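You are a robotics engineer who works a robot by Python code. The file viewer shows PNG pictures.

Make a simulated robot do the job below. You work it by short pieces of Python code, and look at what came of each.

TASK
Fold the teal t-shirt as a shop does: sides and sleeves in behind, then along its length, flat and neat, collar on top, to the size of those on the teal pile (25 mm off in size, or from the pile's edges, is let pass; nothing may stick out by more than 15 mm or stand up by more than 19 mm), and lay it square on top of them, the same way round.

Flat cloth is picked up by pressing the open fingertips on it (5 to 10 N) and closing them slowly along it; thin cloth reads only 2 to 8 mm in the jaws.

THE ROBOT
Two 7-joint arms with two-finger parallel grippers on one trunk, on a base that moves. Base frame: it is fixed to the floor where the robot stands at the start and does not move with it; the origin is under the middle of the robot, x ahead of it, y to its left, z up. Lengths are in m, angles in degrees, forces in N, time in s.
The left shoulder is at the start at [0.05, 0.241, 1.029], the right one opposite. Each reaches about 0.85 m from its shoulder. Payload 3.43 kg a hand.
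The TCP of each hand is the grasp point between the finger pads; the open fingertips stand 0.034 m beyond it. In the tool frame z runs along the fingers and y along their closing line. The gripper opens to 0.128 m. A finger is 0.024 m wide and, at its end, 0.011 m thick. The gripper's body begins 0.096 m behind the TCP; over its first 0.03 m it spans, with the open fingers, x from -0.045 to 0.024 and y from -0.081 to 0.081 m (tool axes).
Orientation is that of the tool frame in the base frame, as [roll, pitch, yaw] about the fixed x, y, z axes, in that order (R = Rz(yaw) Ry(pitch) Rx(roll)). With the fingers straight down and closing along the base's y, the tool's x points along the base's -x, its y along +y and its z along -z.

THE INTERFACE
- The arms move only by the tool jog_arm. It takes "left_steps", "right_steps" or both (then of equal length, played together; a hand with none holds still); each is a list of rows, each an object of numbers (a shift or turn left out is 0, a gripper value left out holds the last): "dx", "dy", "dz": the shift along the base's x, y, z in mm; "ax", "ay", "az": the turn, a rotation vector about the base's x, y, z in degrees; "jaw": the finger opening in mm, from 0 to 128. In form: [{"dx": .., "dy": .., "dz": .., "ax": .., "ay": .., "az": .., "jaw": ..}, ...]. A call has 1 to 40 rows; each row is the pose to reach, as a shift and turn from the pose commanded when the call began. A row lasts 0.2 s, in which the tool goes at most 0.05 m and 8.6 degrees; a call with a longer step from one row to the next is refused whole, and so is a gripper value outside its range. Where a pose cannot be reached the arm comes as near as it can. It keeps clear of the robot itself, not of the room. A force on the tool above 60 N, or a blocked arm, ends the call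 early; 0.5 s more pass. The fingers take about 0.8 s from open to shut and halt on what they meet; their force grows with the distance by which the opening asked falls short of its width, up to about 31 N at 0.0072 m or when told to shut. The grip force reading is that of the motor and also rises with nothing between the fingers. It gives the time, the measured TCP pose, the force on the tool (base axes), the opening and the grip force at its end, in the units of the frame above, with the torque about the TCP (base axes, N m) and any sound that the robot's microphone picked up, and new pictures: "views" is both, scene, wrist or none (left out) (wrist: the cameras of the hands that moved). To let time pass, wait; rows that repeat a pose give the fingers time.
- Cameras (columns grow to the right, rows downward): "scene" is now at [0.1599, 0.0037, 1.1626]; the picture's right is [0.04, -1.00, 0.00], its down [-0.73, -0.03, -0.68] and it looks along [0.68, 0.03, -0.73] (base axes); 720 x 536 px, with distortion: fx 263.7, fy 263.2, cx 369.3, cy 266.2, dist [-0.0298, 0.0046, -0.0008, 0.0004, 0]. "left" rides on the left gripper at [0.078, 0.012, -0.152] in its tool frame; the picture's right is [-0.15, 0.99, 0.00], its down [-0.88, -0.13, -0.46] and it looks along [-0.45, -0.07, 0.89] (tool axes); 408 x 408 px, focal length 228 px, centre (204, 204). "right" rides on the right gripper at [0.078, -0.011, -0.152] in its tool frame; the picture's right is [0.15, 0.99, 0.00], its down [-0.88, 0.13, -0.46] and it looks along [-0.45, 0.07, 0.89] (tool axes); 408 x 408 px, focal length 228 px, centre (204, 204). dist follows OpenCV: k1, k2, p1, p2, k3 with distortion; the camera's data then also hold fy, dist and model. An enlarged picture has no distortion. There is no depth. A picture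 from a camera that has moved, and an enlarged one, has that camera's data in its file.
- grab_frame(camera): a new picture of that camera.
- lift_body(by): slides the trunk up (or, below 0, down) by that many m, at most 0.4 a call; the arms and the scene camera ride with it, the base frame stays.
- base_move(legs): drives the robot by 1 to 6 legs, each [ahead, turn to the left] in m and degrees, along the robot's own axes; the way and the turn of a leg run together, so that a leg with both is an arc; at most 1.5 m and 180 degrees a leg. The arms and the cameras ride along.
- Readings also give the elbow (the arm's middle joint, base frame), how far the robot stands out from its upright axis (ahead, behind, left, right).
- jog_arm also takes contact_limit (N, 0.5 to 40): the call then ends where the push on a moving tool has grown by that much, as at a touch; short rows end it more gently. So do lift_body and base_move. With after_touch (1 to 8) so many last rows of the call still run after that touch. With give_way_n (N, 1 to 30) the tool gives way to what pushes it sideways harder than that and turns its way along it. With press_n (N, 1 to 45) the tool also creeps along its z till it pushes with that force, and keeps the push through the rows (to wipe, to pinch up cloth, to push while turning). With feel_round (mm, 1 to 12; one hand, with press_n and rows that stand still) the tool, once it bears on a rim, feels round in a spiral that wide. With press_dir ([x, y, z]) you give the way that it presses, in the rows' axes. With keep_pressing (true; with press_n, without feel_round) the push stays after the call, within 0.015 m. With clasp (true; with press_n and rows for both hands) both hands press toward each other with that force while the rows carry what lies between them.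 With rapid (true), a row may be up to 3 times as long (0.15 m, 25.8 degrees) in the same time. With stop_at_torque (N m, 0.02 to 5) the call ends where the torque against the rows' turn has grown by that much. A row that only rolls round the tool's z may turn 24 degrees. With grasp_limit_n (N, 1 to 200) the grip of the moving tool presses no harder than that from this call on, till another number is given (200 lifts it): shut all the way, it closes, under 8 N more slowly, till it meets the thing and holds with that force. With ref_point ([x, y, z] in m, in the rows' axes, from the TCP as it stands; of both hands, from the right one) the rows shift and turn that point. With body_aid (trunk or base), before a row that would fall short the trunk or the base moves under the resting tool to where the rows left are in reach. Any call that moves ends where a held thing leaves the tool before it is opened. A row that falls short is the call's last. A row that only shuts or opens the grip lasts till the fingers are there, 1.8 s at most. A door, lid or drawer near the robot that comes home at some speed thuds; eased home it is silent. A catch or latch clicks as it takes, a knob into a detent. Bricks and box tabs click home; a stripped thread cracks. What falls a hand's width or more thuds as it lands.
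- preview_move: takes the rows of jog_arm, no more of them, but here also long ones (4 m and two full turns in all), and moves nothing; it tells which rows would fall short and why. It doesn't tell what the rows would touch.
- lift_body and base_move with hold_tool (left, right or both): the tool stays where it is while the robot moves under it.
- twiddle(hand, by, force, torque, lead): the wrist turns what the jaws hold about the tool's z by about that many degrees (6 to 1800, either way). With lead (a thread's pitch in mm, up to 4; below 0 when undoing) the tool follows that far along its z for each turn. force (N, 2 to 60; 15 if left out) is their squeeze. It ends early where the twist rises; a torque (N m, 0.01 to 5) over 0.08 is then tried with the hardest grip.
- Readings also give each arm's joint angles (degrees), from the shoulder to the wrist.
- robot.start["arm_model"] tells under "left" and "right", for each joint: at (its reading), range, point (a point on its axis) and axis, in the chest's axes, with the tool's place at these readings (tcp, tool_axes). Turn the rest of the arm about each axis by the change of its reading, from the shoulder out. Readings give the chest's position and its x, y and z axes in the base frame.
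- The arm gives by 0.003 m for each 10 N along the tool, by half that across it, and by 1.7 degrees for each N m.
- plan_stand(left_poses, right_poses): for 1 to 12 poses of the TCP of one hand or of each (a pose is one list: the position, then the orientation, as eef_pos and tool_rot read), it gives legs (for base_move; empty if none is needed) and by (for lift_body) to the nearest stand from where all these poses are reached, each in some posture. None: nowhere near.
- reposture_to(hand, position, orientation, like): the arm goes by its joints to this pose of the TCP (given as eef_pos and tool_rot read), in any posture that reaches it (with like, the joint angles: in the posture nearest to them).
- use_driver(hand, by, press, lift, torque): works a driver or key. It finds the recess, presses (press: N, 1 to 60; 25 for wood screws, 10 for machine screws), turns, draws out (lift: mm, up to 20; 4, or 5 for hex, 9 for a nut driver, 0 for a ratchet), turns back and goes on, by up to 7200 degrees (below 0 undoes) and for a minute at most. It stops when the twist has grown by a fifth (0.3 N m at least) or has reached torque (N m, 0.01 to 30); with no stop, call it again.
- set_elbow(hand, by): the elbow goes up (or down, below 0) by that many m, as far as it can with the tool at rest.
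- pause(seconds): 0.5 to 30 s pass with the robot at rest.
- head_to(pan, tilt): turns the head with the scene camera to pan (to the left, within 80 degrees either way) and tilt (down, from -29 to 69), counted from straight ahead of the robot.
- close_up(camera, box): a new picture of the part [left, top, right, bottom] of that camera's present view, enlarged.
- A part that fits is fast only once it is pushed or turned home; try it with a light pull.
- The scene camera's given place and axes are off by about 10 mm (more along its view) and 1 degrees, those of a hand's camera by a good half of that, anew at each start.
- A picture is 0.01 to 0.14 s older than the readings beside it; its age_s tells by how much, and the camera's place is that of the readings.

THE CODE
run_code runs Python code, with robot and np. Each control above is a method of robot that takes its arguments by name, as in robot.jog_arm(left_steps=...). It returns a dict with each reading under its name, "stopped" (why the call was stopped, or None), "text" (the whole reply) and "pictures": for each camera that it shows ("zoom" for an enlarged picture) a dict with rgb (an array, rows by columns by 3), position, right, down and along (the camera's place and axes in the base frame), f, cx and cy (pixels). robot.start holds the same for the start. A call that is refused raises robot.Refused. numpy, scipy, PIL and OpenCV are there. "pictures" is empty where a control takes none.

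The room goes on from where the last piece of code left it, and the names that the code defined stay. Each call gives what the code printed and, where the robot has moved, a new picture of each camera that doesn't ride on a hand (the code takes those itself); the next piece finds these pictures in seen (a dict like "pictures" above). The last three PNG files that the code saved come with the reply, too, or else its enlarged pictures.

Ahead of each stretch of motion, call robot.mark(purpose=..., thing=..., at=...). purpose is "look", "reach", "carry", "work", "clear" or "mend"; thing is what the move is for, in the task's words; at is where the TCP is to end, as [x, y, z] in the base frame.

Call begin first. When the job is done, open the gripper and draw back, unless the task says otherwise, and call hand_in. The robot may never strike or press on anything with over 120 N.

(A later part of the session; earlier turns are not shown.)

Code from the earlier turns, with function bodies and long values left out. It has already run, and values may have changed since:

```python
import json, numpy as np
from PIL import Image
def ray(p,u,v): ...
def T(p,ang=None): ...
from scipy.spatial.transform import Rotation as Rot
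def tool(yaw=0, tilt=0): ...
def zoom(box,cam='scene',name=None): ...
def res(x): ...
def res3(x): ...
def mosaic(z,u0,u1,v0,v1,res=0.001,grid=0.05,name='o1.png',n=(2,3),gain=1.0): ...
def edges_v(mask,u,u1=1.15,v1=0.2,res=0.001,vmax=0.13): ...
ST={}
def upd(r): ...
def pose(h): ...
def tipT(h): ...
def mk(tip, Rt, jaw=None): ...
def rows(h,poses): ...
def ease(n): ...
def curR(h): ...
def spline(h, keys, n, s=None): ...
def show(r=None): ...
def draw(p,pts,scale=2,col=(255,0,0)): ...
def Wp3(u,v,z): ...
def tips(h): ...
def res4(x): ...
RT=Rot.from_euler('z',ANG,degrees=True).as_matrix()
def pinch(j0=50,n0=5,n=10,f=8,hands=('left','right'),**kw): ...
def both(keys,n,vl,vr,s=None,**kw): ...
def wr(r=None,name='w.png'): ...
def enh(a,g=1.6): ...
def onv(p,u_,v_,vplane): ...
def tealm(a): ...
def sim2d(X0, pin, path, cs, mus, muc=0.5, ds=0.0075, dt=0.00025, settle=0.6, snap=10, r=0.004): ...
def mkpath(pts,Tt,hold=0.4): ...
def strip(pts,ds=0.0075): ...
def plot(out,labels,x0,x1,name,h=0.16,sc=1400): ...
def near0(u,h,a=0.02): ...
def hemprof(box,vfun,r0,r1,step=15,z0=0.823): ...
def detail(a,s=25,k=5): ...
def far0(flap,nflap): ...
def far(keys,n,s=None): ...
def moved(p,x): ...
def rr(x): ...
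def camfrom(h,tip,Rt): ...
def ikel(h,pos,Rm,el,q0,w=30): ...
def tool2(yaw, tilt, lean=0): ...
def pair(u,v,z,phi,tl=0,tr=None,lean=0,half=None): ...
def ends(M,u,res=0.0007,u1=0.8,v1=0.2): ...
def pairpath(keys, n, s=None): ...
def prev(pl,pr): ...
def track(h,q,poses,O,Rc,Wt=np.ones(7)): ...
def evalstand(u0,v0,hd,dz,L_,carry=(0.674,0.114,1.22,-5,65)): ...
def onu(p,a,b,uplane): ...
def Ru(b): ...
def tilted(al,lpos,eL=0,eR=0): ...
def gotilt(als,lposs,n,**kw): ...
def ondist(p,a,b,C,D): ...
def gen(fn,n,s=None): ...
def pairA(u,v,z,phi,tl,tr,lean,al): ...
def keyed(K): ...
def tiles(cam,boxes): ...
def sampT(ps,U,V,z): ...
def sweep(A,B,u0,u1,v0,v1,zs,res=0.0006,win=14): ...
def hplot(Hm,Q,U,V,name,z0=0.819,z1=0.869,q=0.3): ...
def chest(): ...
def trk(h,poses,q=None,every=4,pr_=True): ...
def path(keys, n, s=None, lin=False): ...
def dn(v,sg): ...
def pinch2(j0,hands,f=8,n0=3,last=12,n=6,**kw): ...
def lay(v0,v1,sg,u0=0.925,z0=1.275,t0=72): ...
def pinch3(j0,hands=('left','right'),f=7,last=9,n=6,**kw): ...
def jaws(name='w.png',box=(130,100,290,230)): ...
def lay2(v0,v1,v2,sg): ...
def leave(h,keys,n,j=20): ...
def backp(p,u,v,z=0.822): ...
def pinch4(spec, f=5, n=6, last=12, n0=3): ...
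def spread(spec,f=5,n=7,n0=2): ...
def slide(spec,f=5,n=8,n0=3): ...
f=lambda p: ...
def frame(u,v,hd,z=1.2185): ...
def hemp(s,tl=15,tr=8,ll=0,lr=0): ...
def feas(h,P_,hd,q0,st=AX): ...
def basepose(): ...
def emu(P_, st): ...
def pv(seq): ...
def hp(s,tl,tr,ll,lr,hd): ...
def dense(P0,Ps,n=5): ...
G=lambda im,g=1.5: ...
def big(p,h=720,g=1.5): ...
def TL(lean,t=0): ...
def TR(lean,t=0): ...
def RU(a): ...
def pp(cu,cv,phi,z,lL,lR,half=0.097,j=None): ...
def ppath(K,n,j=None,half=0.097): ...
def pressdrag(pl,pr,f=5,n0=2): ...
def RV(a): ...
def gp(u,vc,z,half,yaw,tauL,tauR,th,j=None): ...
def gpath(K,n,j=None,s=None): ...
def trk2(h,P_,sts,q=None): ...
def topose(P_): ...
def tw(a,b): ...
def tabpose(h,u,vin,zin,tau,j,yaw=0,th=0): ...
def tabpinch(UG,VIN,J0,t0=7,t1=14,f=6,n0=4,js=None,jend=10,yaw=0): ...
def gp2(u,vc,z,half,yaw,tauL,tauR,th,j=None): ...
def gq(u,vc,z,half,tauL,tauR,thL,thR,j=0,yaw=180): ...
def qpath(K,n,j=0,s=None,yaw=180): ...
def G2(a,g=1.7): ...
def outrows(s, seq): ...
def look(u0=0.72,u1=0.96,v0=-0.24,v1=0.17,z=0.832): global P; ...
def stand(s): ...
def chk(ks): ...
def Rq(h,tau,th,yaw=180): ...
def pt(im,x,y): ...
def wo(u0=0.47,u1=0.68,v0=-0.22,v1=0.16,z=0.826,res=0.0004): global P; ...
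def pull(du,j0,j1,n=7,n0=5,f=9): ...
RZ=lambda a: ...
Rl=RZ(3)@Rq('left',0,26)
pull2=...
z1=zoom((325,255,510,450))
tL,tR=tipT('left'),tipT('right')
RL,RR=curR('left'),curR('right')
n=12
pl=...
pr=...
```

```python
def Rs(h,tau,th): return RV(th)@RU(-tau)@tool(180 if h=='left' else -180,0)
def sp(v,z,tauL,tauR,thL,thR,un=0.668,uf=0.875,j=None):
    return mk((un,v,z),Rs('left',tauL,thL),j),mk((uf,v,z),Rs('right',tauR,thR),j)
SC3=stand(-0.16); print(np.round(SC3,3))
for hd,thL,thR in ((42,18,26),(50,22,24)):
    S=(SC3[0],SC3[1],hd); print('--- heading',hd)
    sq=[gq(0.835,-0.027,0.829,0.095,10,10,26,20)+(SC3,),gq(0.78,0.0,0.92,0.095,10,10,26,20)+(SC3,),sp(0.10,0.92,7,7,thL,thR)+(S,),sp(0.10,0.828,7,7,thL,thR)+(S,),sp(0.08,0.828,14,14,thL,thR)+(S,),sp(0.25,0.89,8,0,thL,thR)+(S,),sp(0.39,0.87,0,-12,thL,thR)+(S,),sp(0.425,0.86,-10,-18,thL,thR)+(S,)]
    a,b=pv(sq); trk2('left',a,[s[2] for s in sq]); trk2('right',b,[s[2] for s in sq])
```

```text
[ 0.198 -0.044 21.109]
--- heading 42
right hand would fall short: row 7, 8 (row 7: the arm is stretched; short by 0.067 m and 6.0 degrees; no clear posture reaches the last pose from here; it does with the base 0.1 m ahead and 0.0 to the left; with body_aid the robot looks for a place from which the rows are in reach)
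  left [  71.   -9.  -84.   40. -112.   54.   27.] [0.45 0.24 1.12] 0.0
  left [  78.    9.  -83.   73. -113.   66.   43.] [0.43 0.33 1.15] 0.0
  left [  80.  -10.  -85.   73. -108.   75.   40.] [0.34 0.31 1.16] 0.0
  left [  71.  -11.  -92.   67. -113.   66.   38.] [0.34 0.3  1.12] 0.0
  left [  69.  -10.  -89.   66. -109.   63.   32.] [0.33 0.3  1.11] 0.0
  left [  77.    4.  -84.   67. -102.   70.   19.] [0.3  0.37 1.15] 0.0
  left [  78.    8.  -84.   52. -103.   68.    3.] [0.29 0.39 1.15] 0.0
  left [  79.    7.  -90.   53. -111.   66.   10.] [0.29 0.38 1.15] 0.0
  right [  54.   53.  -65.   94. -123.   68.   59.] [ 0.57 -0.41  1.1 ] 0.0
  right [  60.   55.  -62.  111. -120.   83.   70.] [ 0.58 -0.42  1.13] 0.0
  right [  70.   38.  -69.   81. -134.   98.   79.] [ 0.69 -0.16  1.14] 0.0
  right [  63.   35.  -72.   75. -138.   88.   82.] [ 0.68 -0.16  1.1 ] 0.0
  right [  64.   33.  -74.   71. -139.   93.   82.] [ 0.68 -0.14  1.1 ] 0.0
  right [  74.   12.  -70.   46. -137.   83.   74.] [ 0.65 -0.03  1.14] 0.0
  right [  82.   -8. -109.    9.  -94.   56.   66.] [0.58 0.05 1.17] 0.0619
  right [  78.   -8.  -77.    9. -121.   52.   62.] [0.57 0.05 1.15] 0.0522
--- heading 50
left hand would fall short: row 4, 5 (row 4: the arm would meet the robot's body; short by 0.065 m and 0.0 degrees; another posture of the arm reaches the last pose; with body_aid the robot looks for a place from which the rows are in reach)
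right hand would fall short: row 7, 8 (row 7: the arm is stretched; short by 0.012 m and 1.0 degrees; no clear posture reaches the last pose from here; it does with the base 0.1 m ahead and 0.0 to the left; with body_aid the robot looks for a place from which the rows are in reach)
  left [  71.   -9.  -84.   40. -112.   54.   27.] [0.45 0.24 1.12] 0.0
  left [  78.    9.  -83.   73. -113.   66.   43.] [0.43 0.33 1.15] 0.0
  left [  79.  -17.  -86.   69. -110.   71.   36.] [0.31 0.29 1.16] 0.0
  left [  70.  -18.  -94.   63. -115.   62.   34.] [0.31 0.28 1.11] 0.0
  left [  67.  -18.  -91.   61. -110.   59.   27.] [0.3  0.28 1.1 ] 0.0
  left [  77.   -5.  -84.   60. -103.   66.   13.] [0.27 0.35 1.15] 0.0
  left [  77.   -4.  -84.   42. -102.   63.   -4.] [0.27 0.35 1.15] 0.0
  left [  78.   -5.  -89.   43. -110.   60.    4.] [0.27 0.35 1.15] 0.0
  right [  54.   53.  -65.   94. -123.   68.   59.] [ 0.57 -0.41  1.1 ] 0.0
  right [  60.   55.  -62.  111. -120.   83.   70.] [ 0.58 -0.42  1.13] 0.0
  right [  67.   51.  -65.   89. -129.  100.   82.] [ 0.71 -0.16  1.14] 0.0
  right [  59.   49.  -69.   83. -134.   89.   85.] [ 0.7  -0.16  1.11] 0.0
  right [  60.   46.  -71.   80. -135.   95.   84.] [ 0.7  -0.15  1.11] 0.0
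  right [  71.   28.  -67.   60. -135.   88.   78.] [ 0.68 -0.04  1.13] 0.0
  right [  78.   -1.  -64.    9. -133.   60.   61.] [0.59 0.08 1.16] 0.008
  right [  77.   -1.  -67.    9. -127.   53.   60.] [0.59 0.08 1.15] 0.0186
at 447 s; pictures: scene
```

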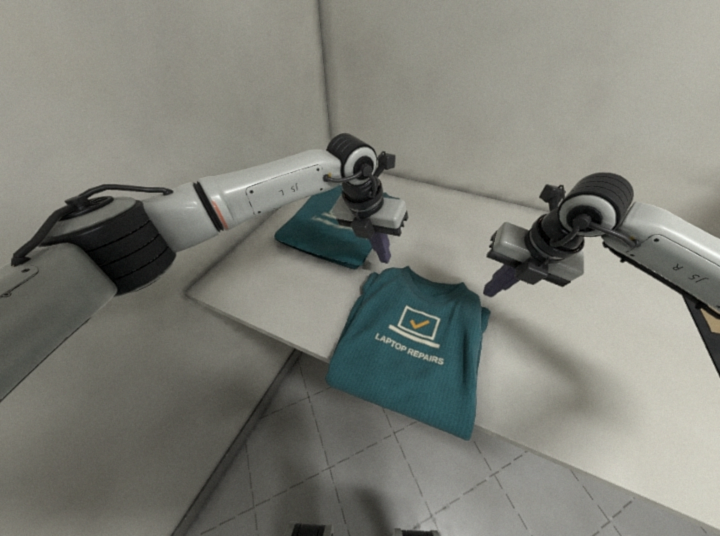

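```python
SD=(0.207,-0.012,29.7)
for hd,thL,thR in ((43,25,32),(46,28,32)):
    S=(SD[0],SD[1],hd); print('--- heading',hd)
    sq=[gq(0.64,-0.027,0.829,0.095,10,10,22,5)+(SD,),gq(0.83,-0.027,0.829,0.095,12,10,36,20)+(SD,),gq(0.78,0.0,0.92,0.095,10,10,30,20)+(SD,),sp(0.10,0.92,7,7,thL,thR)+(S,),sp(0.10,0.828,7,7,thL,thR)+(S,),sp(0.08,0.828,14,14,thL,thR)+(S,),sp(0.25,0.89,5,0,thL,thR)+(S,),sp(0.39,0.87,-8,-15,thL,thR)+(S,),sp(0.425,0.86,-15,-22,thL,thR)+(S,)]
    a,b=pv(sq); trk2('left',a,[s[2] for s in sq]); trk2('right',b,[s[2] for s in sq])
```

```text
--- heading 43
every row is in reach
  left [  68.    4.  -92.   94. -127.   68.   62.] [0.38 0.37 1.1 ] 0.0
  left [  67.  -16.  -88.   44. -122.   43.   34.] [0.42 0.26 1.1 ] 0.0
  left [  77.   -5.  -84.   68. -118.   63.   43.] [0.41 0.33 1.15] 0.0
  left [  78.  -10.  -87.   83. -117.   71.   49.] [0.34 0.35 1.15] 0.0
  left [  69.  -10.  -95.   77. -124.   62.   49.] [0.33 0.33 1.11] 0.0
  left [  67.   -9.  -93.   76. -119.   58.   43.] [0.33 0.34 1.1 ] 0.0
  left [  77.    7.  -88.   81. -112.   65.   33.] [0.29 0.41 1.15] 0.0
  left [  79.   12.  -92.   74. -118.   63.   27.] [0.27 0.44 1.15] 0.0
  left [  79.   11.  -95.   71. -124.   63.   30.] [0.27 0.43 1.15] 0.0
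  right [  39.   85.  -66.  133. -115.   63.   81.] [ 0.55 -0.45  1.18] 0.0
  right [  45.   74.  -63.  106. -120.   60.   64.] [ 0.58 -0.41  1.15] 0.0
  right [  52.   77.  -58.  122. -115.   75.   73.] [ 0.58 -0.42  1.17] 0.0
  right [  64.   45.  -67.   95. -140.  101.   85.] [ 0.7  -0.17  1.12] 0.0
  right [  57.   43.  -71.   88. -146.   90.   88.] [ 0.69 -0.16  1.09] 0.0
  right [  58.   41.  -72.   85. -146.   96.   88.] [ 0.69 -0.15  1.09] 0.0
  right [  68.   23.  -69.   67. -145.   89.   82.] [ 0.68 -0.05  1.11] 0.0
  right [  71.    4.  -67.   35. -145.   63.   75.] [0.62 0.04 1.12] 0.0
  right [  71.   -0.  -65.   26. -143.   51.   70.] [0.61 0.06 1.12] 0.0
--- heading 46
every row is in reach
  left [  68.    4.  -92.   94. -127.   68.   62.] [0.38 0.37 1.1 ] 0.0
  left [  67.  -16.  -88.   44. -122.   43.   34.] [0.42 0.26 1.1 ] 0.0
  left [  77.   -5.  -84.   68. -118.   63.   43.] [0.41 0.33 1.15] 0.0
  left [  77.  -11.  -89.   83. -120.   69.   50.] [0.33 0.34 1.15] 0.0
  left [  68.  -12.  -96.   77. -127.   60.   49.] [0.32 0.33 1.1 ] 0.0
  left [  67.  -11.  -94.   76. -122.   55.   43.] [0.31 0.33 1.09] 0.0
  left [  77.    5.  -89.   81. -114.   61.   33.] [0.27 0.41 1.14] 0.0
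  left [  78.   10.  -93.   73. -119.   59.   27.] [0.26 0.43 1.15] 0.0
  left [  78.    9.  -96.   71. -125.   60.   31.] [0.26 0.43 1.15] 0.0
  right [  39.   85.  -66.  133. -115.   63.   81.] [ 0.55 -0.45  1.18] 0.0
  right [  45.   74.  -63.  106. -120.   60.   64.] [ 0.58 -0.41  1.15] 0.0
  right [  52.   77.  -58.  122. -115.   75.   73.] [ 0.58 -0.42  1.17] 0.0
  right [  63.   50.  -65.   98. -139.  101.   86.] [ 0.71 -0.17  1.13] 0.0
  right [  55.   48.  -69.   92. -145.   90.   90.] [ 0.7  -0.16  1.09] 0.0
  right [  56.   45.  -71.   88. -145.   97.   90.] [ 0.7  -0.15  1.09] 0.0
  right [  67.   28.  -68.   72. -145.   90.   84.] [ 0.69 -0.05  1.11] 0.0
  right [  69.   11.  -67.   44. -146.   66.   78.] [0.64 0.03 1.11] 0.0
  right [  68.    8.  -65.   37. -145.   55.   75.] [0.63 0.05 1.11] 0.0
at 447 s; pictures: scene
```

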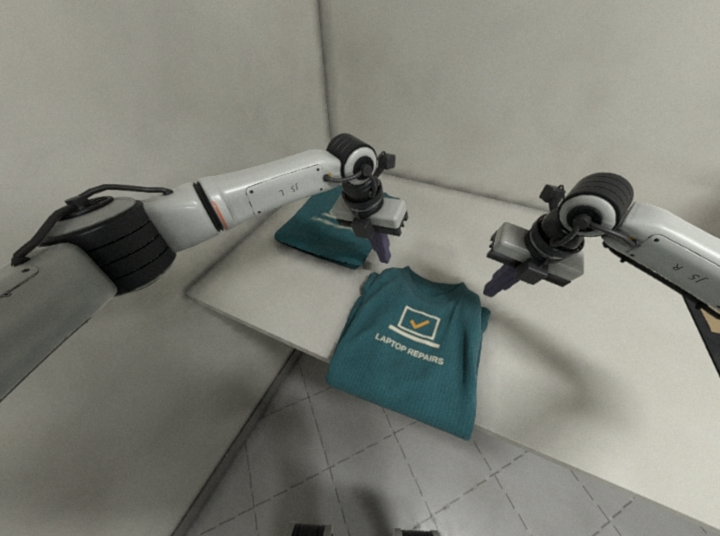

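```python
robot.mark(purpose='look',thing='clearance between the robot and the table',at=[float(x) for x in ST['left_eef_pos']])
r=robot.head_to(pan=0,tilt=69); upd(r)
Pd=r['pictures']['scene']; Image.fromarray(G2(Pd['rgb'],1.3)).resize((1440,1072),Image.LANCZOS).save('z.png')
print(T(Pd['position']),ST['stands out'])
```

```text
[ 0.16942702 -0.05547228  1.3199    ] [0.65, 0.28, 0.34, 0.54]
at 448 s; pictures: scene, z.png
```

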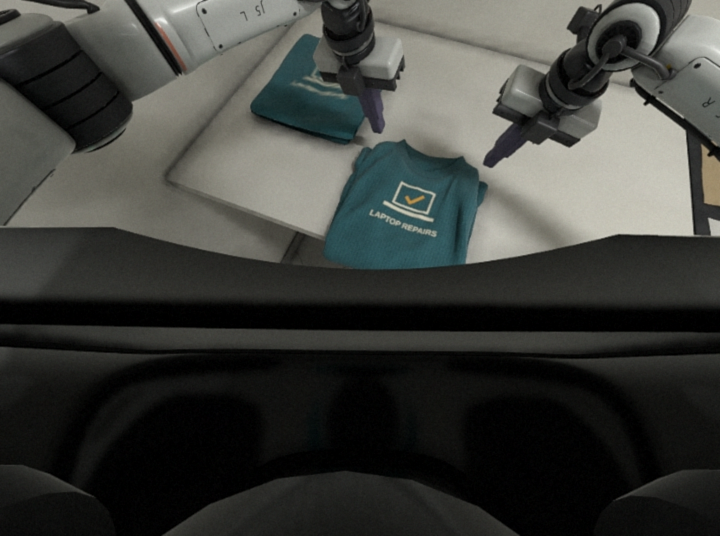

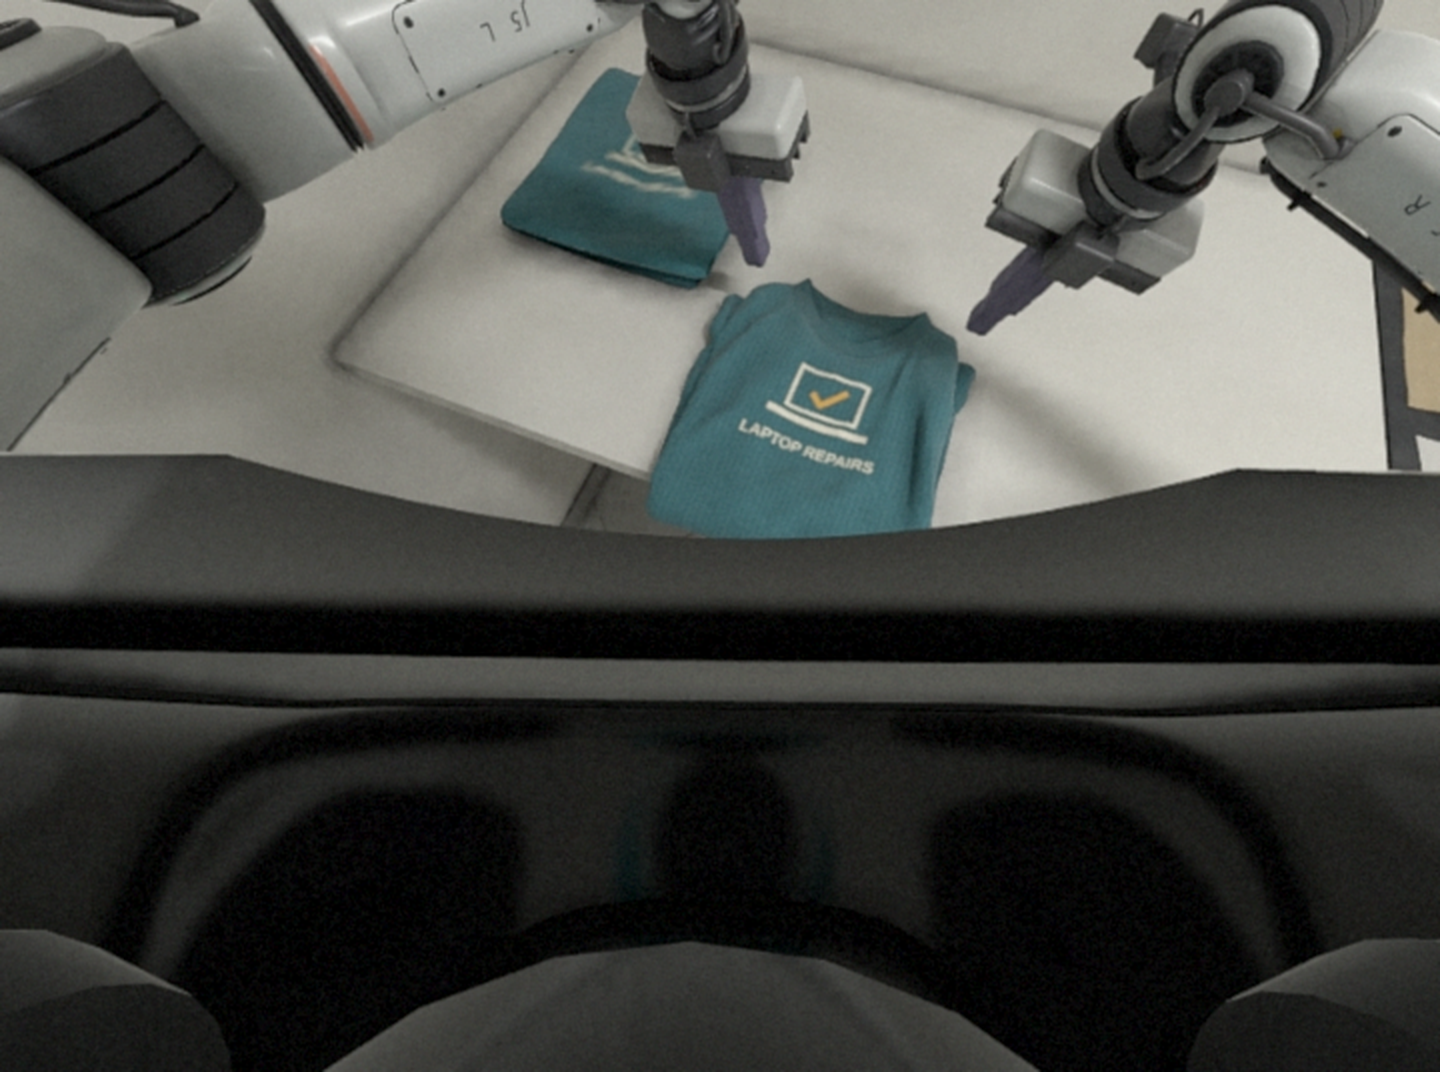

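```python
r=robot.head_to(pan=2.4,tilt=47); upd(r)
def pl6(P_): return [float(x) for x in P_[0]]+[float(x) for x in Rot.from_matrix(P_[1]).as_euler('xyz',degrees=True)]
def simlegs(legs):
    u,v,h=basepose()
    for a,t in legs:
        if abs(t)<1e-6: u+=a*np.cos(np.radians(h)); v+=a*np.sin(np.radians(h))
        else:
            Rr_=a/np.radians(t); u+=Rr_*(np.sin(np.radians(h+t))-np.sin(np.radians(h))); v-=Rr_*(np.cos(np.radians(h+t))-np.cos(np.radians(h))); h+=t
    return np.round([u,v,h],3)
for thL,thR,l in ((26,32,-15),(20,22,-8),(30,40,-20),(10,15,0)):
    ps=[sp(0.08,0.828,14,14,thL,thR),sp(0.39,0.87,l/2,l,thL,thR)]
    o=robot.plan_stand(left_poses=[pl6(a) for a,b in ps],right_poses=[pl6(b) for a,b in ps])
    print(o['text'][:300]); 
    if o.get('legs'): print(simlegs(o['legs']))
print({k:v for k,v in robot.start.items() if k not in('pictures','arm_model','text')})
```

```text
legs: None
by: None
legs: None
by: None
legs: [[0.0, 45.0], [0.3182, 0.0], [0.0, -45.0]]
by: -0.1
[ 0.178  0.189 21.109]
legs: None
by: None
{'stopped': None, 'time': 0.0, 'left_eef_pos': [0.2715, 0.1391, 1.1136], 'left_tool_rot': [-179.9, -0.2, -179.9], 'left_force': [0.0, 0.0, 0.0], 'left_moment': [0.0, 0.0, 0.0], 'left_opening': 0.1281, 'left_grip_force': 0.0, 'left_joint angles': [131.4, 35.1, -72.6, 105.0, -41.6, 115.1, -92.9], 'left_elbow': [0.245, 0.404, 1.208], 'right_eef_pos': [0.293, -0.0843, 1.1371], 'right_tool_rot': [179.8, -0.2, 179.9], 'right_force': [0.0, 0.0, 0.0], 'right_moment': [0.0, 0.0, 0.0], 'right_opening': 0.1281, 'right_grip_force': 0.0, 'right_joint angles': [133.1, 23.7, -74.6, 92.8, -44.1, 115.2, -94.3], 'right_elbow': [0.259, -0.348, 1.232], 'trunk travel left (down, up)': [-0.2, 0.201], 'robot x, y, heading': [0.0001, 0.0036, -0.0], 'stands out': [0.34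, 0.28, 0.47, 0.41], 'chest position': [0.0, 0.0, 1.0288], 'chest axes': [[1.0, 0.0, 0.0], [0.0, 1.0, 0.0], [0.0, 0.0, 1.0]], 'head pan, tilt': [2.4, 47.0]}
at 449 s; pictures: scene
```

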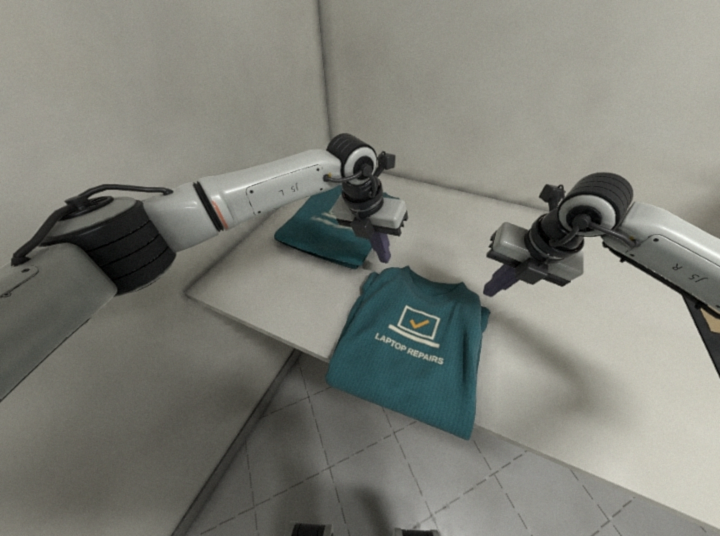

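```python
n=10
pl=spline('left',[(1,(0.42,0.08,0.915),Rq('left',8,-32),0)],n)
pr=spline('right',[(1,(0.44,-0.17,0.915),Rq('right',10,-34),0)],n)
if prev([pose('left')+(0,)]+pl,[pose('right')+(0,)]+pr):
    robot.mark(purpose='look',thing='clearance between the robot and the table',at=[float(x) for x in pl[-1][0]])
    r=robot.jog_arm(left_steps=rows('left',pl),right_steps=rows('right',pr)); show(r); P=wr()
```

```text
every row is in reach
max step 0.021 5.8
stopped: None
left tip [0.4199 0.0807 0.9154] z [-0.53 -0.14 -0.84] F [ 2.2 -0.   0.3] open 0.0 grip 23.9 elbow [0.29 0.25 1.17] [82.2, 4.0, -90.5, 54.8, -71.8, 107.7, 35.3]
right tip [ 0.44   -0.1698  0.9153] z [-0.55  0.18 -0.81] F [-0.4 11.4  2.6] open 0.0 grip 21.9 elbow [ 0.42 -0.47  1.11] [55.5, 52.4, -57.7, 98.7, -74.0, 102.2, 69.3]
t 452.0 chest [ 0.047 -0.102  1.214]
at 452 s; pictures: scene, w.png
```

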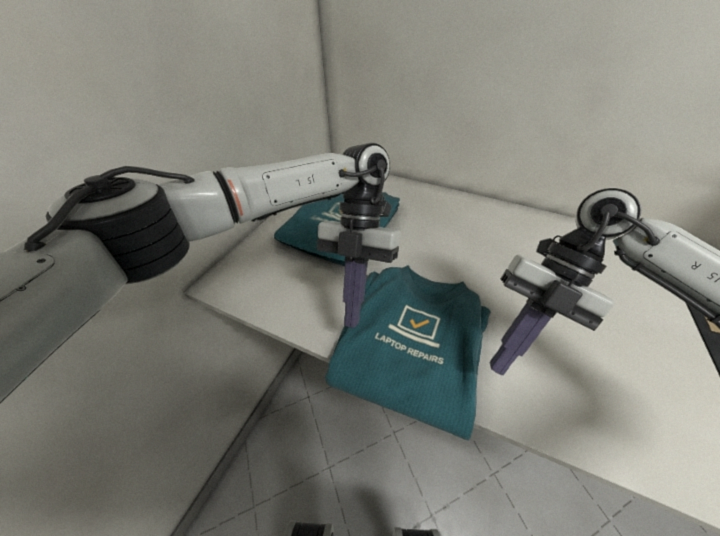

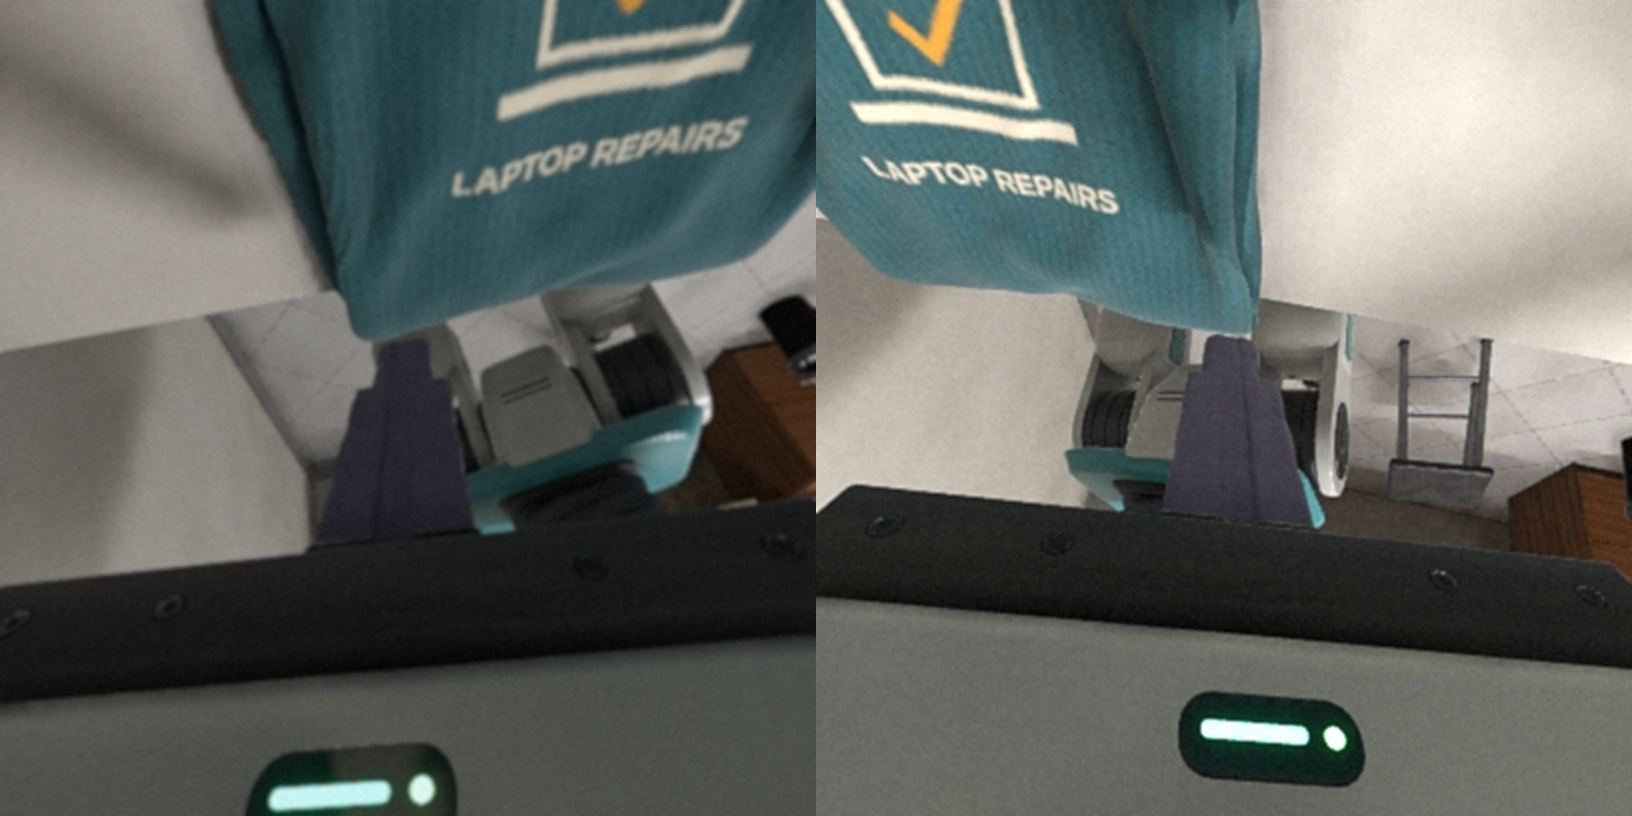

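```python
L_,R_=P['left'],P['right']
u0,v0,h0=basepose()
def RB(X): return RZ(-h0)@(T(X)-[u0,v0,0])
for nme,a,b in [('slot left end',(499,393),(1159,393)),('plate top left',(507,466),(1128,455))]:
    X,e=tw(a,b); print(nme,RB(X).round(3),e)
def onplane(p,x,y,ax,val):
    o,d=ray(p,x,y); o=RB(o); d=RZ(-h0)@T(d); return (o+d*(val-o[ax])/d[ax]).round(3)
for nme,a in [('teal corner R',(700,408)),('hip cover R',(712,395)),('hip cover R top',(705,423)),('teal top R',(683,478)),('thigh R outer',(652,288))]:
    print('Lcam',nme,[onplane(L_,a[0]/2,a[1]/2,0,x) for x in (0.0,0.04,0.08)])
for nme,a in [('teal corner L',(1067,453)),('hip cover L',(1074,430)),('hip cover R rear',(1351,445)),('hip cover R front',(1318,430)),('hip cover R top',(1334,497)),('teal R',(1325,517))]:
    print('Rcam',nme,[onplane(R_,(a[0]-816)/2,a[1]/2,0,x) for x in (0.0,0.04,0.08)])
a=zoom((230,130,370,270),cam='left'); b=zoom((120,130,280,280),cam='right')
Image.fromarray(G2(np.hstack([np.rot90(a['rgb'],2),np.rot90(b['rgb'],2)]),1.5)).resize((1428,714),Image.LANCZOS).save('z.png')
for nme,a,b in [('L',(454,196),(866,157)),('S',(745,122),(1116,208)),('baseL',(499,108),(855,113)),('baseR',(750,57),(1075,134))]:
    X,e=tw(a,b); print(nme,T(X).round(3),e)
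```

```text
slot left end [0.069 0.026 0.745] [0.0006, 0.0006]
plate top left [0.057 0.048 0.832] [0.0026, 0.0026]
Lcam teal corner R [array([ 0.   , -0.179,  0.825]), array([ 0.04 , -0.167,  0.839]), array([ 0.08 , -0.155,  0.854])]
Lcam hip cover R [array([ 0.   , -0.197,  0.814]), array([ 0.04 , -0.184,  0.83 ]), array([ 0.08 , -0.171,  0.845])]
Lcam hip cover R top [array([ 0.   , -0.175,  0.843]), array([ 0.04 , -0.164,  0.857]), array([ 0.08 , -0.152,  0.87 ])]
Lcam teal top R [array([ 0.   , -0.126,  0.895]), array([ 0.04 , -0.118,  0.904]), array([ 0.08 , -0.11 ,  0.914])]
Lcam thigh R outer [array([ 0.   , -0.208,  0.642]), array([ 0.04 , -0.194,  0.67 ]), array([ 0.08 , -0.18 ,  0.697])]
Rcam teal corner L [array([0.   , 0.2  , 0.807]), array([0.04 , 0.16 , 0.825]), array([0.08 , 0.121, 0.843])]
Rcam hip cover L [array([0.   , 0.206, 0.768]), array([0.04 , 0.166, 0.789]), array([0.08 , 0.126, 0.81 ])]
Rcam hip cover R rear [array([-0.   , -0.209,  0.77 ]), array([ 0.04 , -0.215,  0.791]), array([ 0.08 , -0.222,  0.811])]
Rcam hip cover R front [array([ 0.   , -0.168,  0.751]), array([ 0.04 , -0.178,  0.774]), array([ 0.08 , -0.187,  0.796])]
Rcam hip cover R top [array([ 0.   , -0.197,  0.836]), array([ 0.04 , -0.204,  0.851]), array([ 0.08 , -0.211,  0.867])]
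Rcam teal R [array([ 0.  , -0.19,  0.86]), array([ 0.04 , -0.198,  0.873]), array([ 0.08 , -0.205,  0.887])]
L [0.455 0.043 0.841] [0.0035, 0.0035]
S [ 0.461 -0.098  0.842] [0.0031, 0.0031]
baseL [0.487 0.026 0.843] [0.0014, 0.0014]
baseR [ 0.49  -0.084  0.839] [0.0004, 0.0004]
at 452 s; pictures: z.png
```

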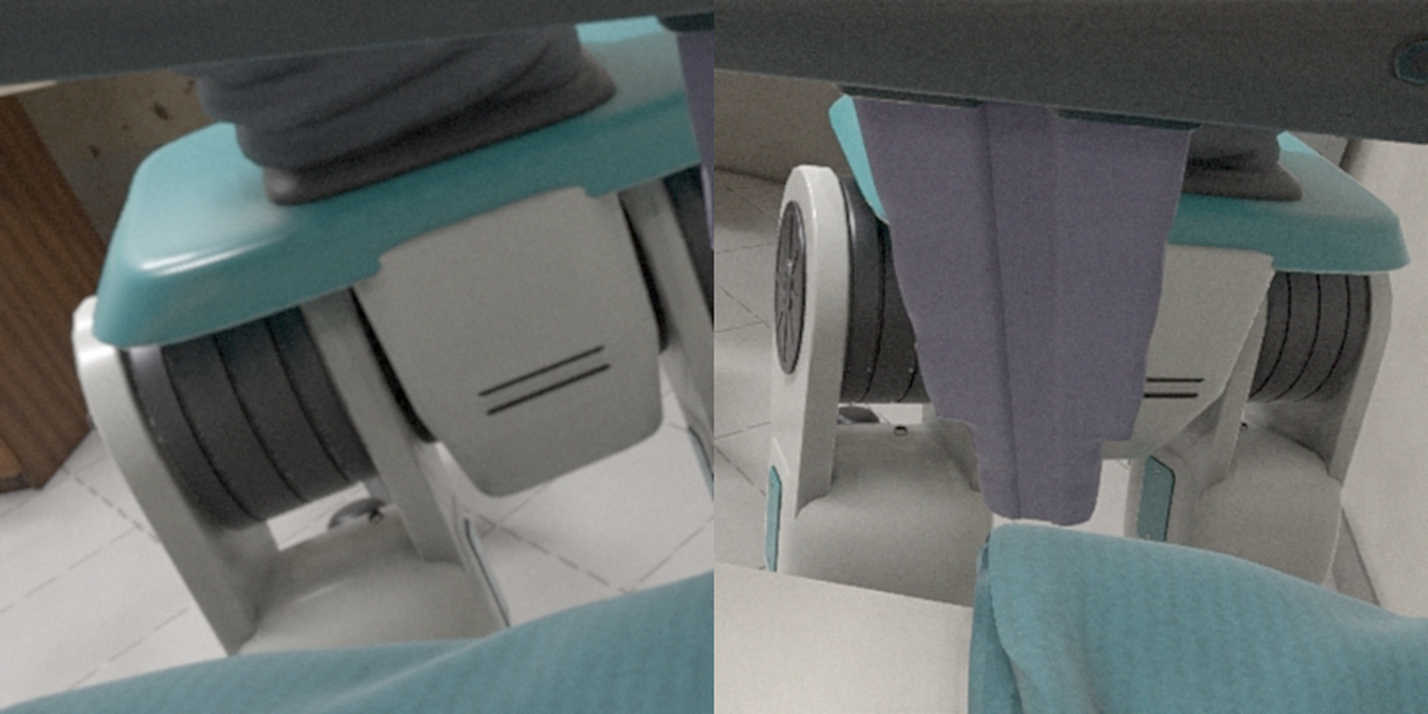

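```python
print(simlegs([[0.127,6]]))
SE=(0.165,-0.05,27); SF=(0.165,-0.05,36); SG=(0.165,-0.05,51)
sq=[gq(0.555,-0.03,0.90,0.095,10,6,5,-12)+(SE,),gq(0.555,-0.03,0.829,0.095,10,6,5,-12)+(SE,),gq(0.69,-0.03,0.829,0.095,12,6,20,6)+(SE,),gq(0.83,-0.03,0.829,0.095,16,6,40,22)+(SE,),gq(0.76,-0.03,0.92,0.095,14,4,30,20)+(SE,),
    sp(0.10,0.92,7,7,20,22)+(SF,),sp(0.10,0.828,7,7,20,22)+(SF,),sp(0.08,0.828,14,14,20,22)+(SF,),sp(0.2,0.89,12,-2,26,28)+(SF,),sp(0.2,0.89,12,-2,26,28)+(SG,),sp(0.39,0.87,-4,-16,28,38)+(SG,),sp(0.425,0.86,-12,-23,28,38)+(SG,)]
a,b=pv(sq); trk2('left',a,[s[2] for s in sq]); trk2('right',b,[s[2] for s in sq])
```

```text
[ 0.165 -0.05  27.109]
every row is in reach
  left [ 83.  10. -91.  95. -96.  77.  58.] [0.36 0.36 1.18] 0.0
  left [  77.    9.  -97.   91. -102.   71.   56.] [0.35 0.35 1.14] 0.0
  left [  75.    1.  -95.   70. -108.   58.   43.] [0.37 0.31 1.13] 0.0
  left [  69.  -14.  -89.   33. -104.   34.   14.] [0.39 0.23 1.11] 0.0
  left [  81.   -1.  -90.   64. -106.   55.   38.] [0.38 0.3  1.17] 0.0
  left [  85.   -5.  -92.   72. -102.   68.   42.] [0.34 0.32 1.19] 0.0
  left [  76.   -7.  -98.   66. -108.   59.   41.] [0.34 0.3  1.14] 0.0
  left [  74.   -5.  -95.   65. -104.   56.   34.] [0.33 0.31 1.13] 0.0
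  left [  80.   12.  -91.   76. -101.   56.   27.] [0.28 0.39 1.16] 0.0
  left [ 78. -12. -89.  53. -95.  58.  10.] [0.26 0.31 1.15] 0.0
  left [ 79.  -9. -92.  37. -99.  53.  -3.] [0.25 0.33 1.16] 0.0
  left [  79.  -11.  -96.   34. -105.   50.    3.] [0.25 0.32 1.15] 0.0
  right [ 52.  68. -57. 126. -90.  91.  82.] [ 0.54 -0.44  1.14] 0.0
  right [ 44.  66. -62. 122. -99.  83.  78.] [ 0.53 -0.44  1.12] 0.0
  right [  48.   64.  -62.  112. -114.   79.   71.] [ 0.55 -0.43  1.12] 0.0
  right [  52.   57.  -63.   94. -127.   69.   62.] [ 0.56 -0.4   1.11] 0.0
  right [  58.   63.  -59.  114. -120.   87.   71.] [ 0.56 -0.42  1.14] 0.0
  right [  75.   23.  -68.   56. -133.   93.   66.] [ 0.64 -0.13  1.15] 0.0
  right [  68.   20.  -70.   49. -136.   82.   67.] [ 0.62 -0.12  1.11] 0.0
  right [  69.   16.  -72.   43. -138.   86.   66.] [ 0.62 -0.11  1.11] 0.0
  right [  74.   11.  -69.   44. -139.   77.   68.] [ 0.61 -0.08  1.13] 0.0
  right [  67.   39.  -66.   72. -137.   85.   79.] [ 0.67 -0.1   1.12] 0.0
  right [  72.    9.  -69.   28. -148.   55.   76.] [0.59 0.05 1.12] 0.0
  right [  73.    0.  -66.    9. -143.   40.   66.] [0.56 0.08 1.13] 0.0016
at 452 s; pictures: scene
```

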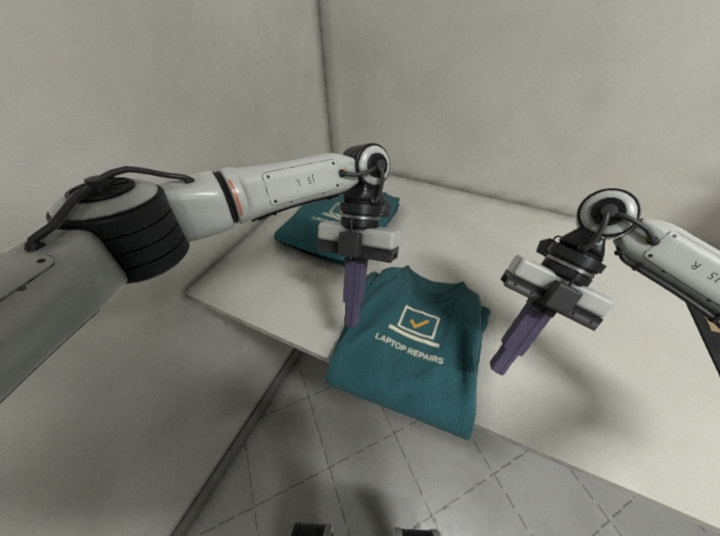

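```python
b=zoom((100,0,270,170),cam='right'); a=zoom((90,0,260,170),cam='left')
Image.fromarray(G2(np.hstack([np.rot90(b['rgb'],2),np.rot90(a['rgb'],2)]),1.9)).resize((1428,714),Image.LANCZOS).save('z.png')
legs=[[0,10],[0.133,-5]]; print(simlegs(legs))
A,B=gq(0.562,-0.03,0.885,0.095,10,6,5,-12)
robot.mark(purpose='reach',thing='teal t-shirt (chest)',at=[float(x) for x in A[0]])
r=robot.base_move(legs=legs); show(r); print(basepose())
```

```text
[ 0.165 -0.038 26.109]
stopped: None
left tip [0.5165 0.1743 0.9156] z [-0.51 -0.19 -0.84] F [ 3.   0.9 -0.1] open 0.0 grip 24.4 elbow [0.38 0.33 1.17] [82.1, 4.0, -90.4, 54.9, -71.8, 107.7, 35.3]
right tip [ 0.5592 -0.0729  0.9154] z [-0.57  0.13 -0.81] F [-2.  11.6  2.9] open 0.0 grip 21.8 elbow [ 0.57 -0.37  1.11] [55.5, 52.4, -57.7, 98.7, -74.0, 102.2, 69.3]
t 454.4 chest [ 0.161 -0.04   1.214]
(np.float64(0.15497041860923294), np.float64(-0.042224392903618055), np.float64(25.909060617259517))
at 454 s; pictures: scene, z.png
```

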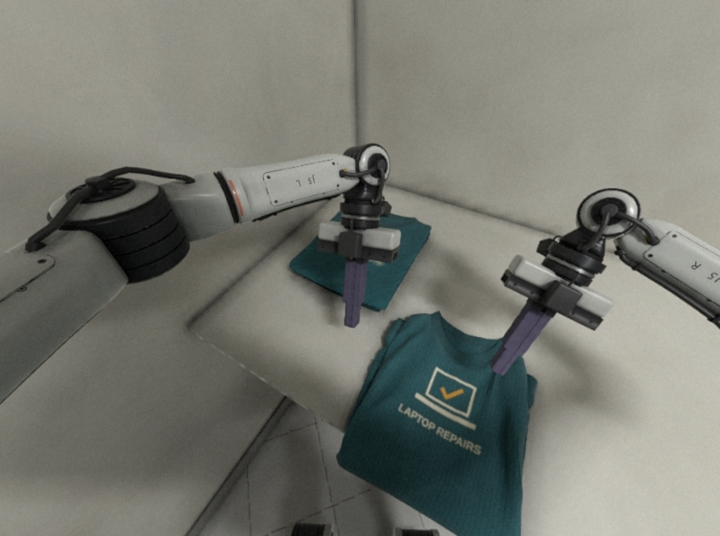

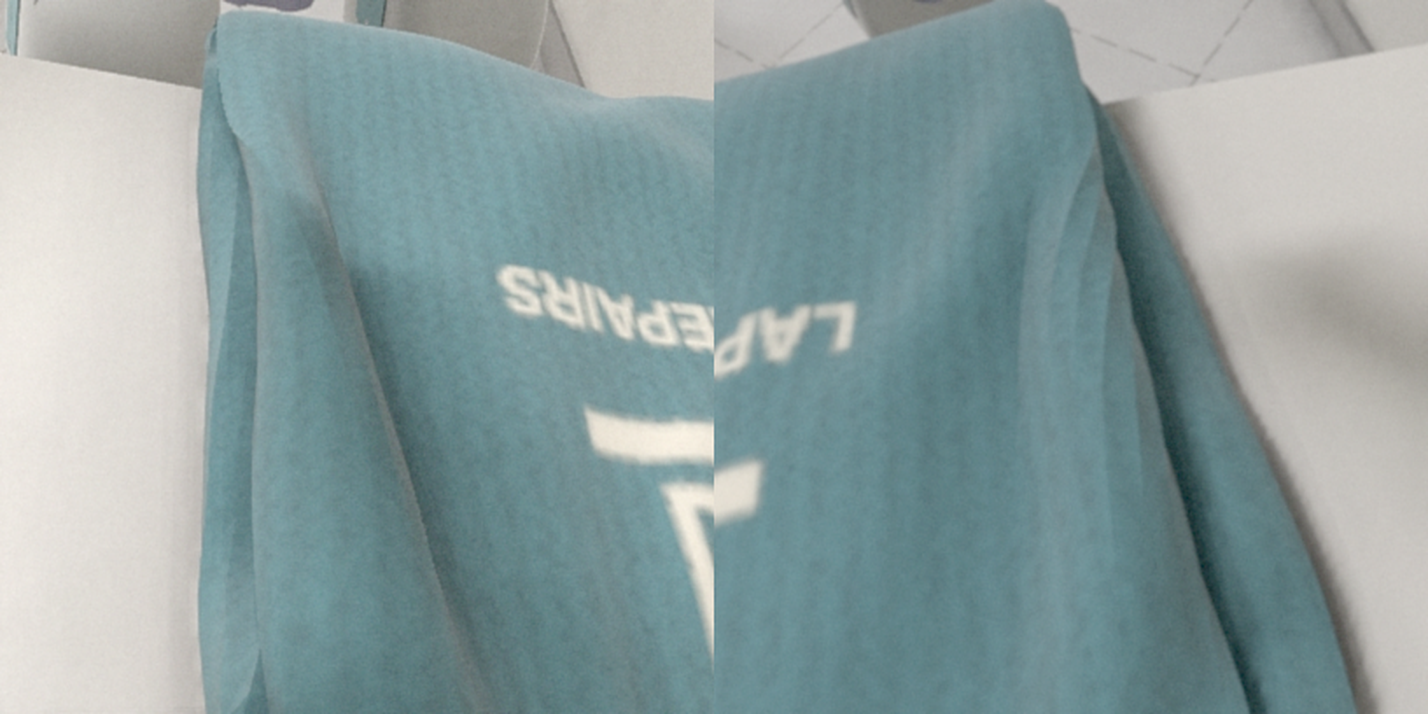

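```python
n=11
pl=spline('left',[(0.65,(0.545,0.075,0.885),Rq('left',10,0),0),(1,(0.552,0.062,0.84),Rq('left',10,5),0)],n)
pr=spline('right',[(0.65,(0.546,-0.118,0.89),Rq('right',6,-15),0),(1,(0.546,-0.126,0.838),Rq('right',5,-11),0)],n)
if prev([pose('left')+(0,)]+pl,[pose('right')+(0,)]+pr):
    robot.mark(purpose='reach',thing='teal t-shirt (chest)',at=[float(x) for x in pl[-1][0]])
    r=robot.jog_arm(left_steps=rows('left',pl),right_steps=rows('right',pr)); show(r)
    robot.mark(purpose='work',thing='teal t-shirt (smooth the right fold)',at=[float(x) for x in pr[-1][0]+RT@[0,-0.009,-0.008]])
    r=slide({'left':(0,0,0),'right':(0,-0.010,0)},f=5,n=4,n0=5)
    wo(0.42,0.72,res=0.0005); z1=zoom((330,295,570,536)); Image.fromarray(G2(z1['rgb'],1.8)).resize((1080,810),Image.LANCZOS).save('z.png')
```

```text
every row is in reach
max step 0.018 5.7
stopped: None
left tip [0.5521 0.0627 0.8395] z [ 0.09 -0.17 -0.98] F [3.  1.4 0.1] open 0.0 grip 24.3 elbow [0.36 0.35 1.16] [80.6, 8.3, -99.5, 92.4, -99.1, 68.5, 59.1]
right tip [ 0.5458 -0.1256  0.8381] z [-0.19  0.09 -0.98] F [-1.9 12.6  3.2] open 0.0 grip 22.2 elbow [ 0.53 -0.44  1.12] [44.2, 67.2, -61.7, 124.7, -100.0, 84.0, 79.3]
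t 457.1 chest [ 0.161 -0.04   1.216]
stopped: None
left tip [0.5524 0.062  0.8308] z [ 0.09 -0.17 -0.98] F [3.2 1.4 4.1] open 0.0 grip 24.8 elbow [0.36 0.35 1.16] [79.7, 7.9, -100.1, 91.6, -99.9, 67.8, 58.9]
right tip [ 0.5462 -0.1357  0.8348] z [-0.19  0.09 -0.98] F [-2.2 12.1  3.2] open 0.0 grip 22.1 elbow [ 0.52 -0.45  1.13] [43.1, 69.3, -61.7, 124.9, -99.9, 82.5, 77.7]
t 459.3 chest [ 0.161 -0.04   1.216]
at 459 s; pictures: scene, o1.png, z.png
```

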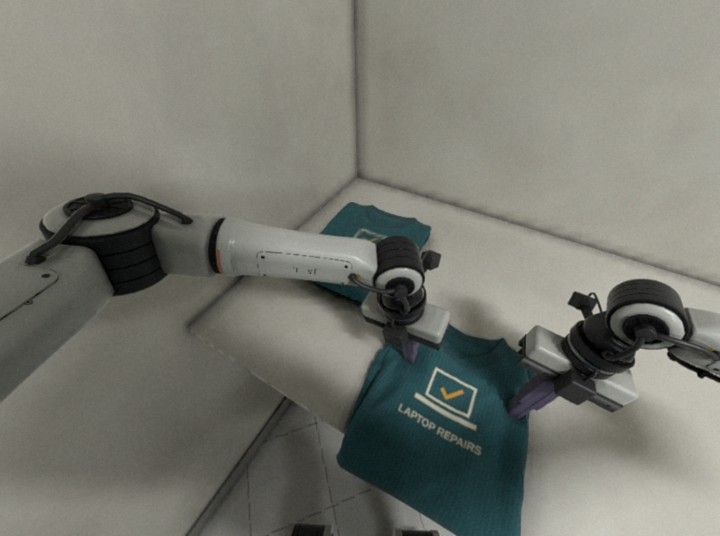

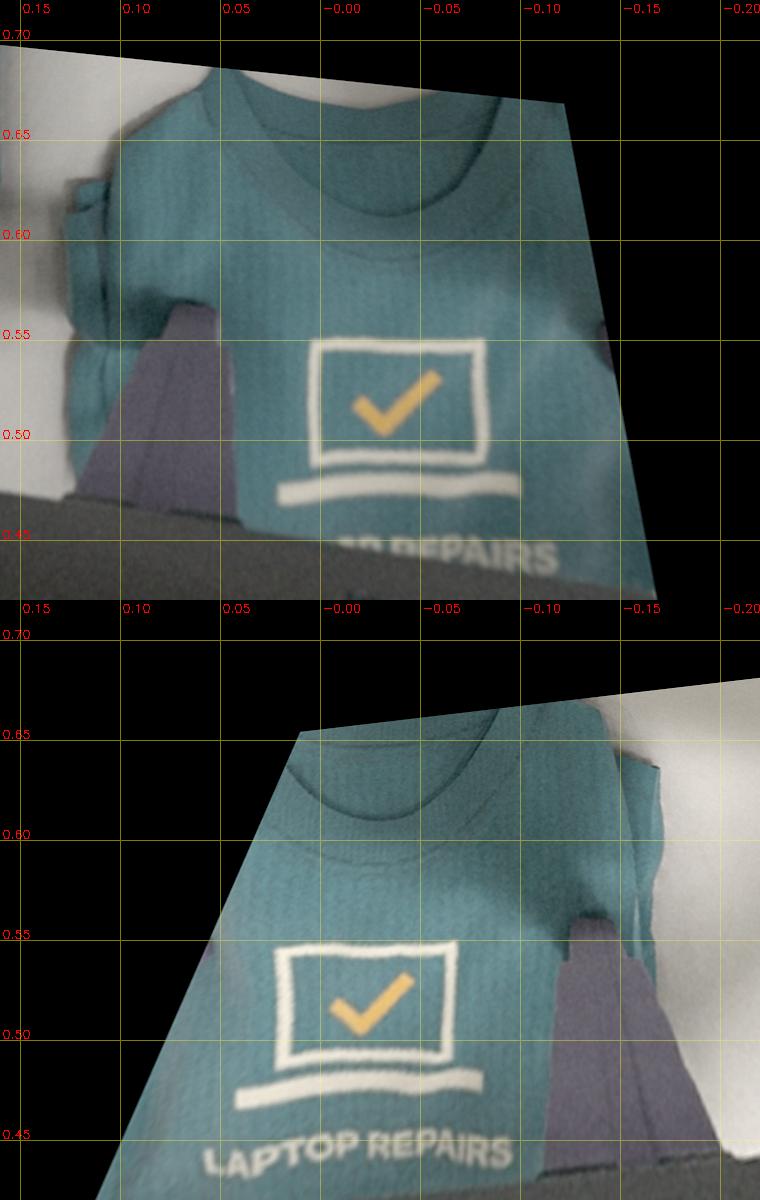

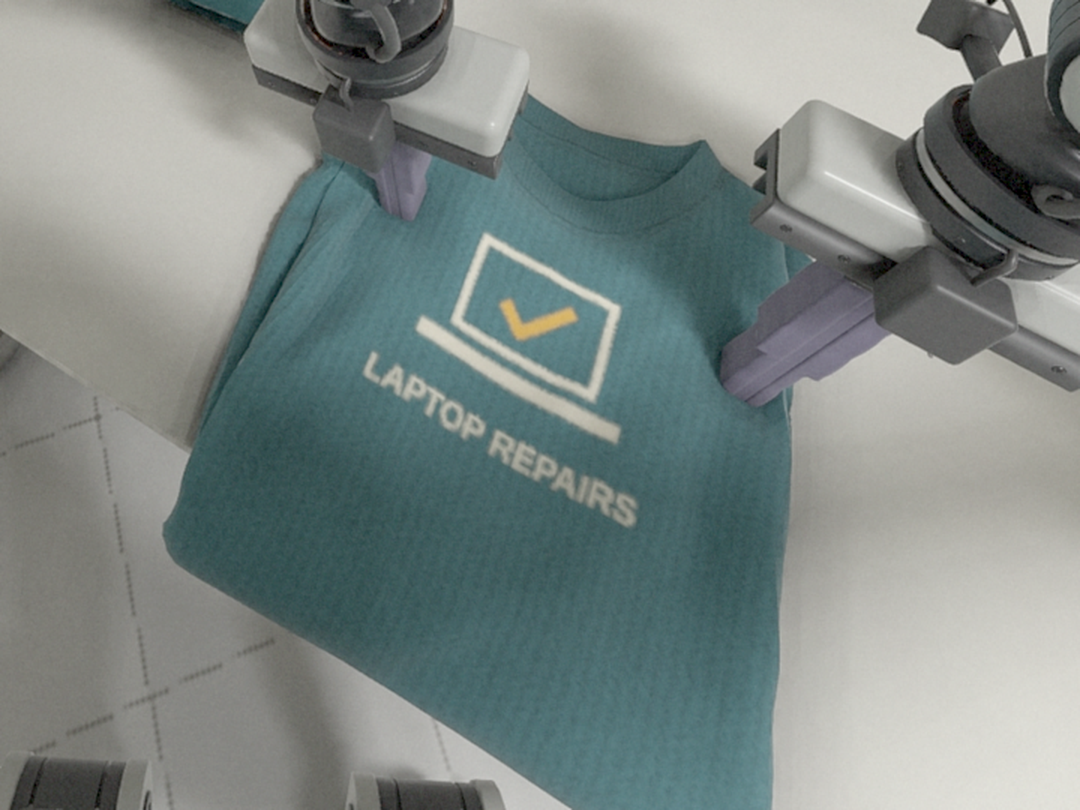

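```python
n=22
pl=spline('left',[(0.5,(0.69,0.062,0.83),Rq('left',12,20),0),(1,(0.829,0.062,0.83),Rq('left',16,41),0)],n)
pr=spline('right',[(0.5,(0.681,-0.1355,0.83),Rq('right',5,5),0),(1,(0.817,-0.1355,0.83),Rq('right',5,20),0)],n)
if prev([pose('left')+(0,)]+pl,[pose('right')+(0,)]+pr):
    robot.mark(purpose='carry',thing='teal t-shirt (beside the pile)',at=[float(x) for x in pl[-1][0]])
    r=pressdrag(pl,pr,f=6.5,n0=2)
    wo(0.72,1.0,-0.22,0.3,res=0.0006); wr(); z1=zoom((280,190,550,410)); Image.fromarray(G2(z1['rgb'],1.6)).resize((1080,810),Image.LANCZOS).save('z.png')
```

```text
every row is in reach
max step 0.015 2.4
stopped: None
left tip [0.8286 0.0615 0.8362] z [ 0.64 -0.28 -0.72] F [-0.8  2.9  6.6] open 0.0 grip 24.0 elbow [0.39 0.24 1.11] [69.8, -12.2, -93.2, 37.2, -105.9, 31.3, 21.5]
right tip [ 0.8163 -0.1352  0.8324] z [ 0.34  0.08 -0.94] F [-1.3 11.7  6.4] open 0.0 grip 22.0 elbow [ 0.55 -0.4   1.11] [50.0, 58.3, -60.0, 95.2, -125.0, 72.1, 60.1]
t 464.7 chest [ 0.16  -0.04   1.216]
at 465 s; pictures: scene, o1.png, w.png, z.png
```

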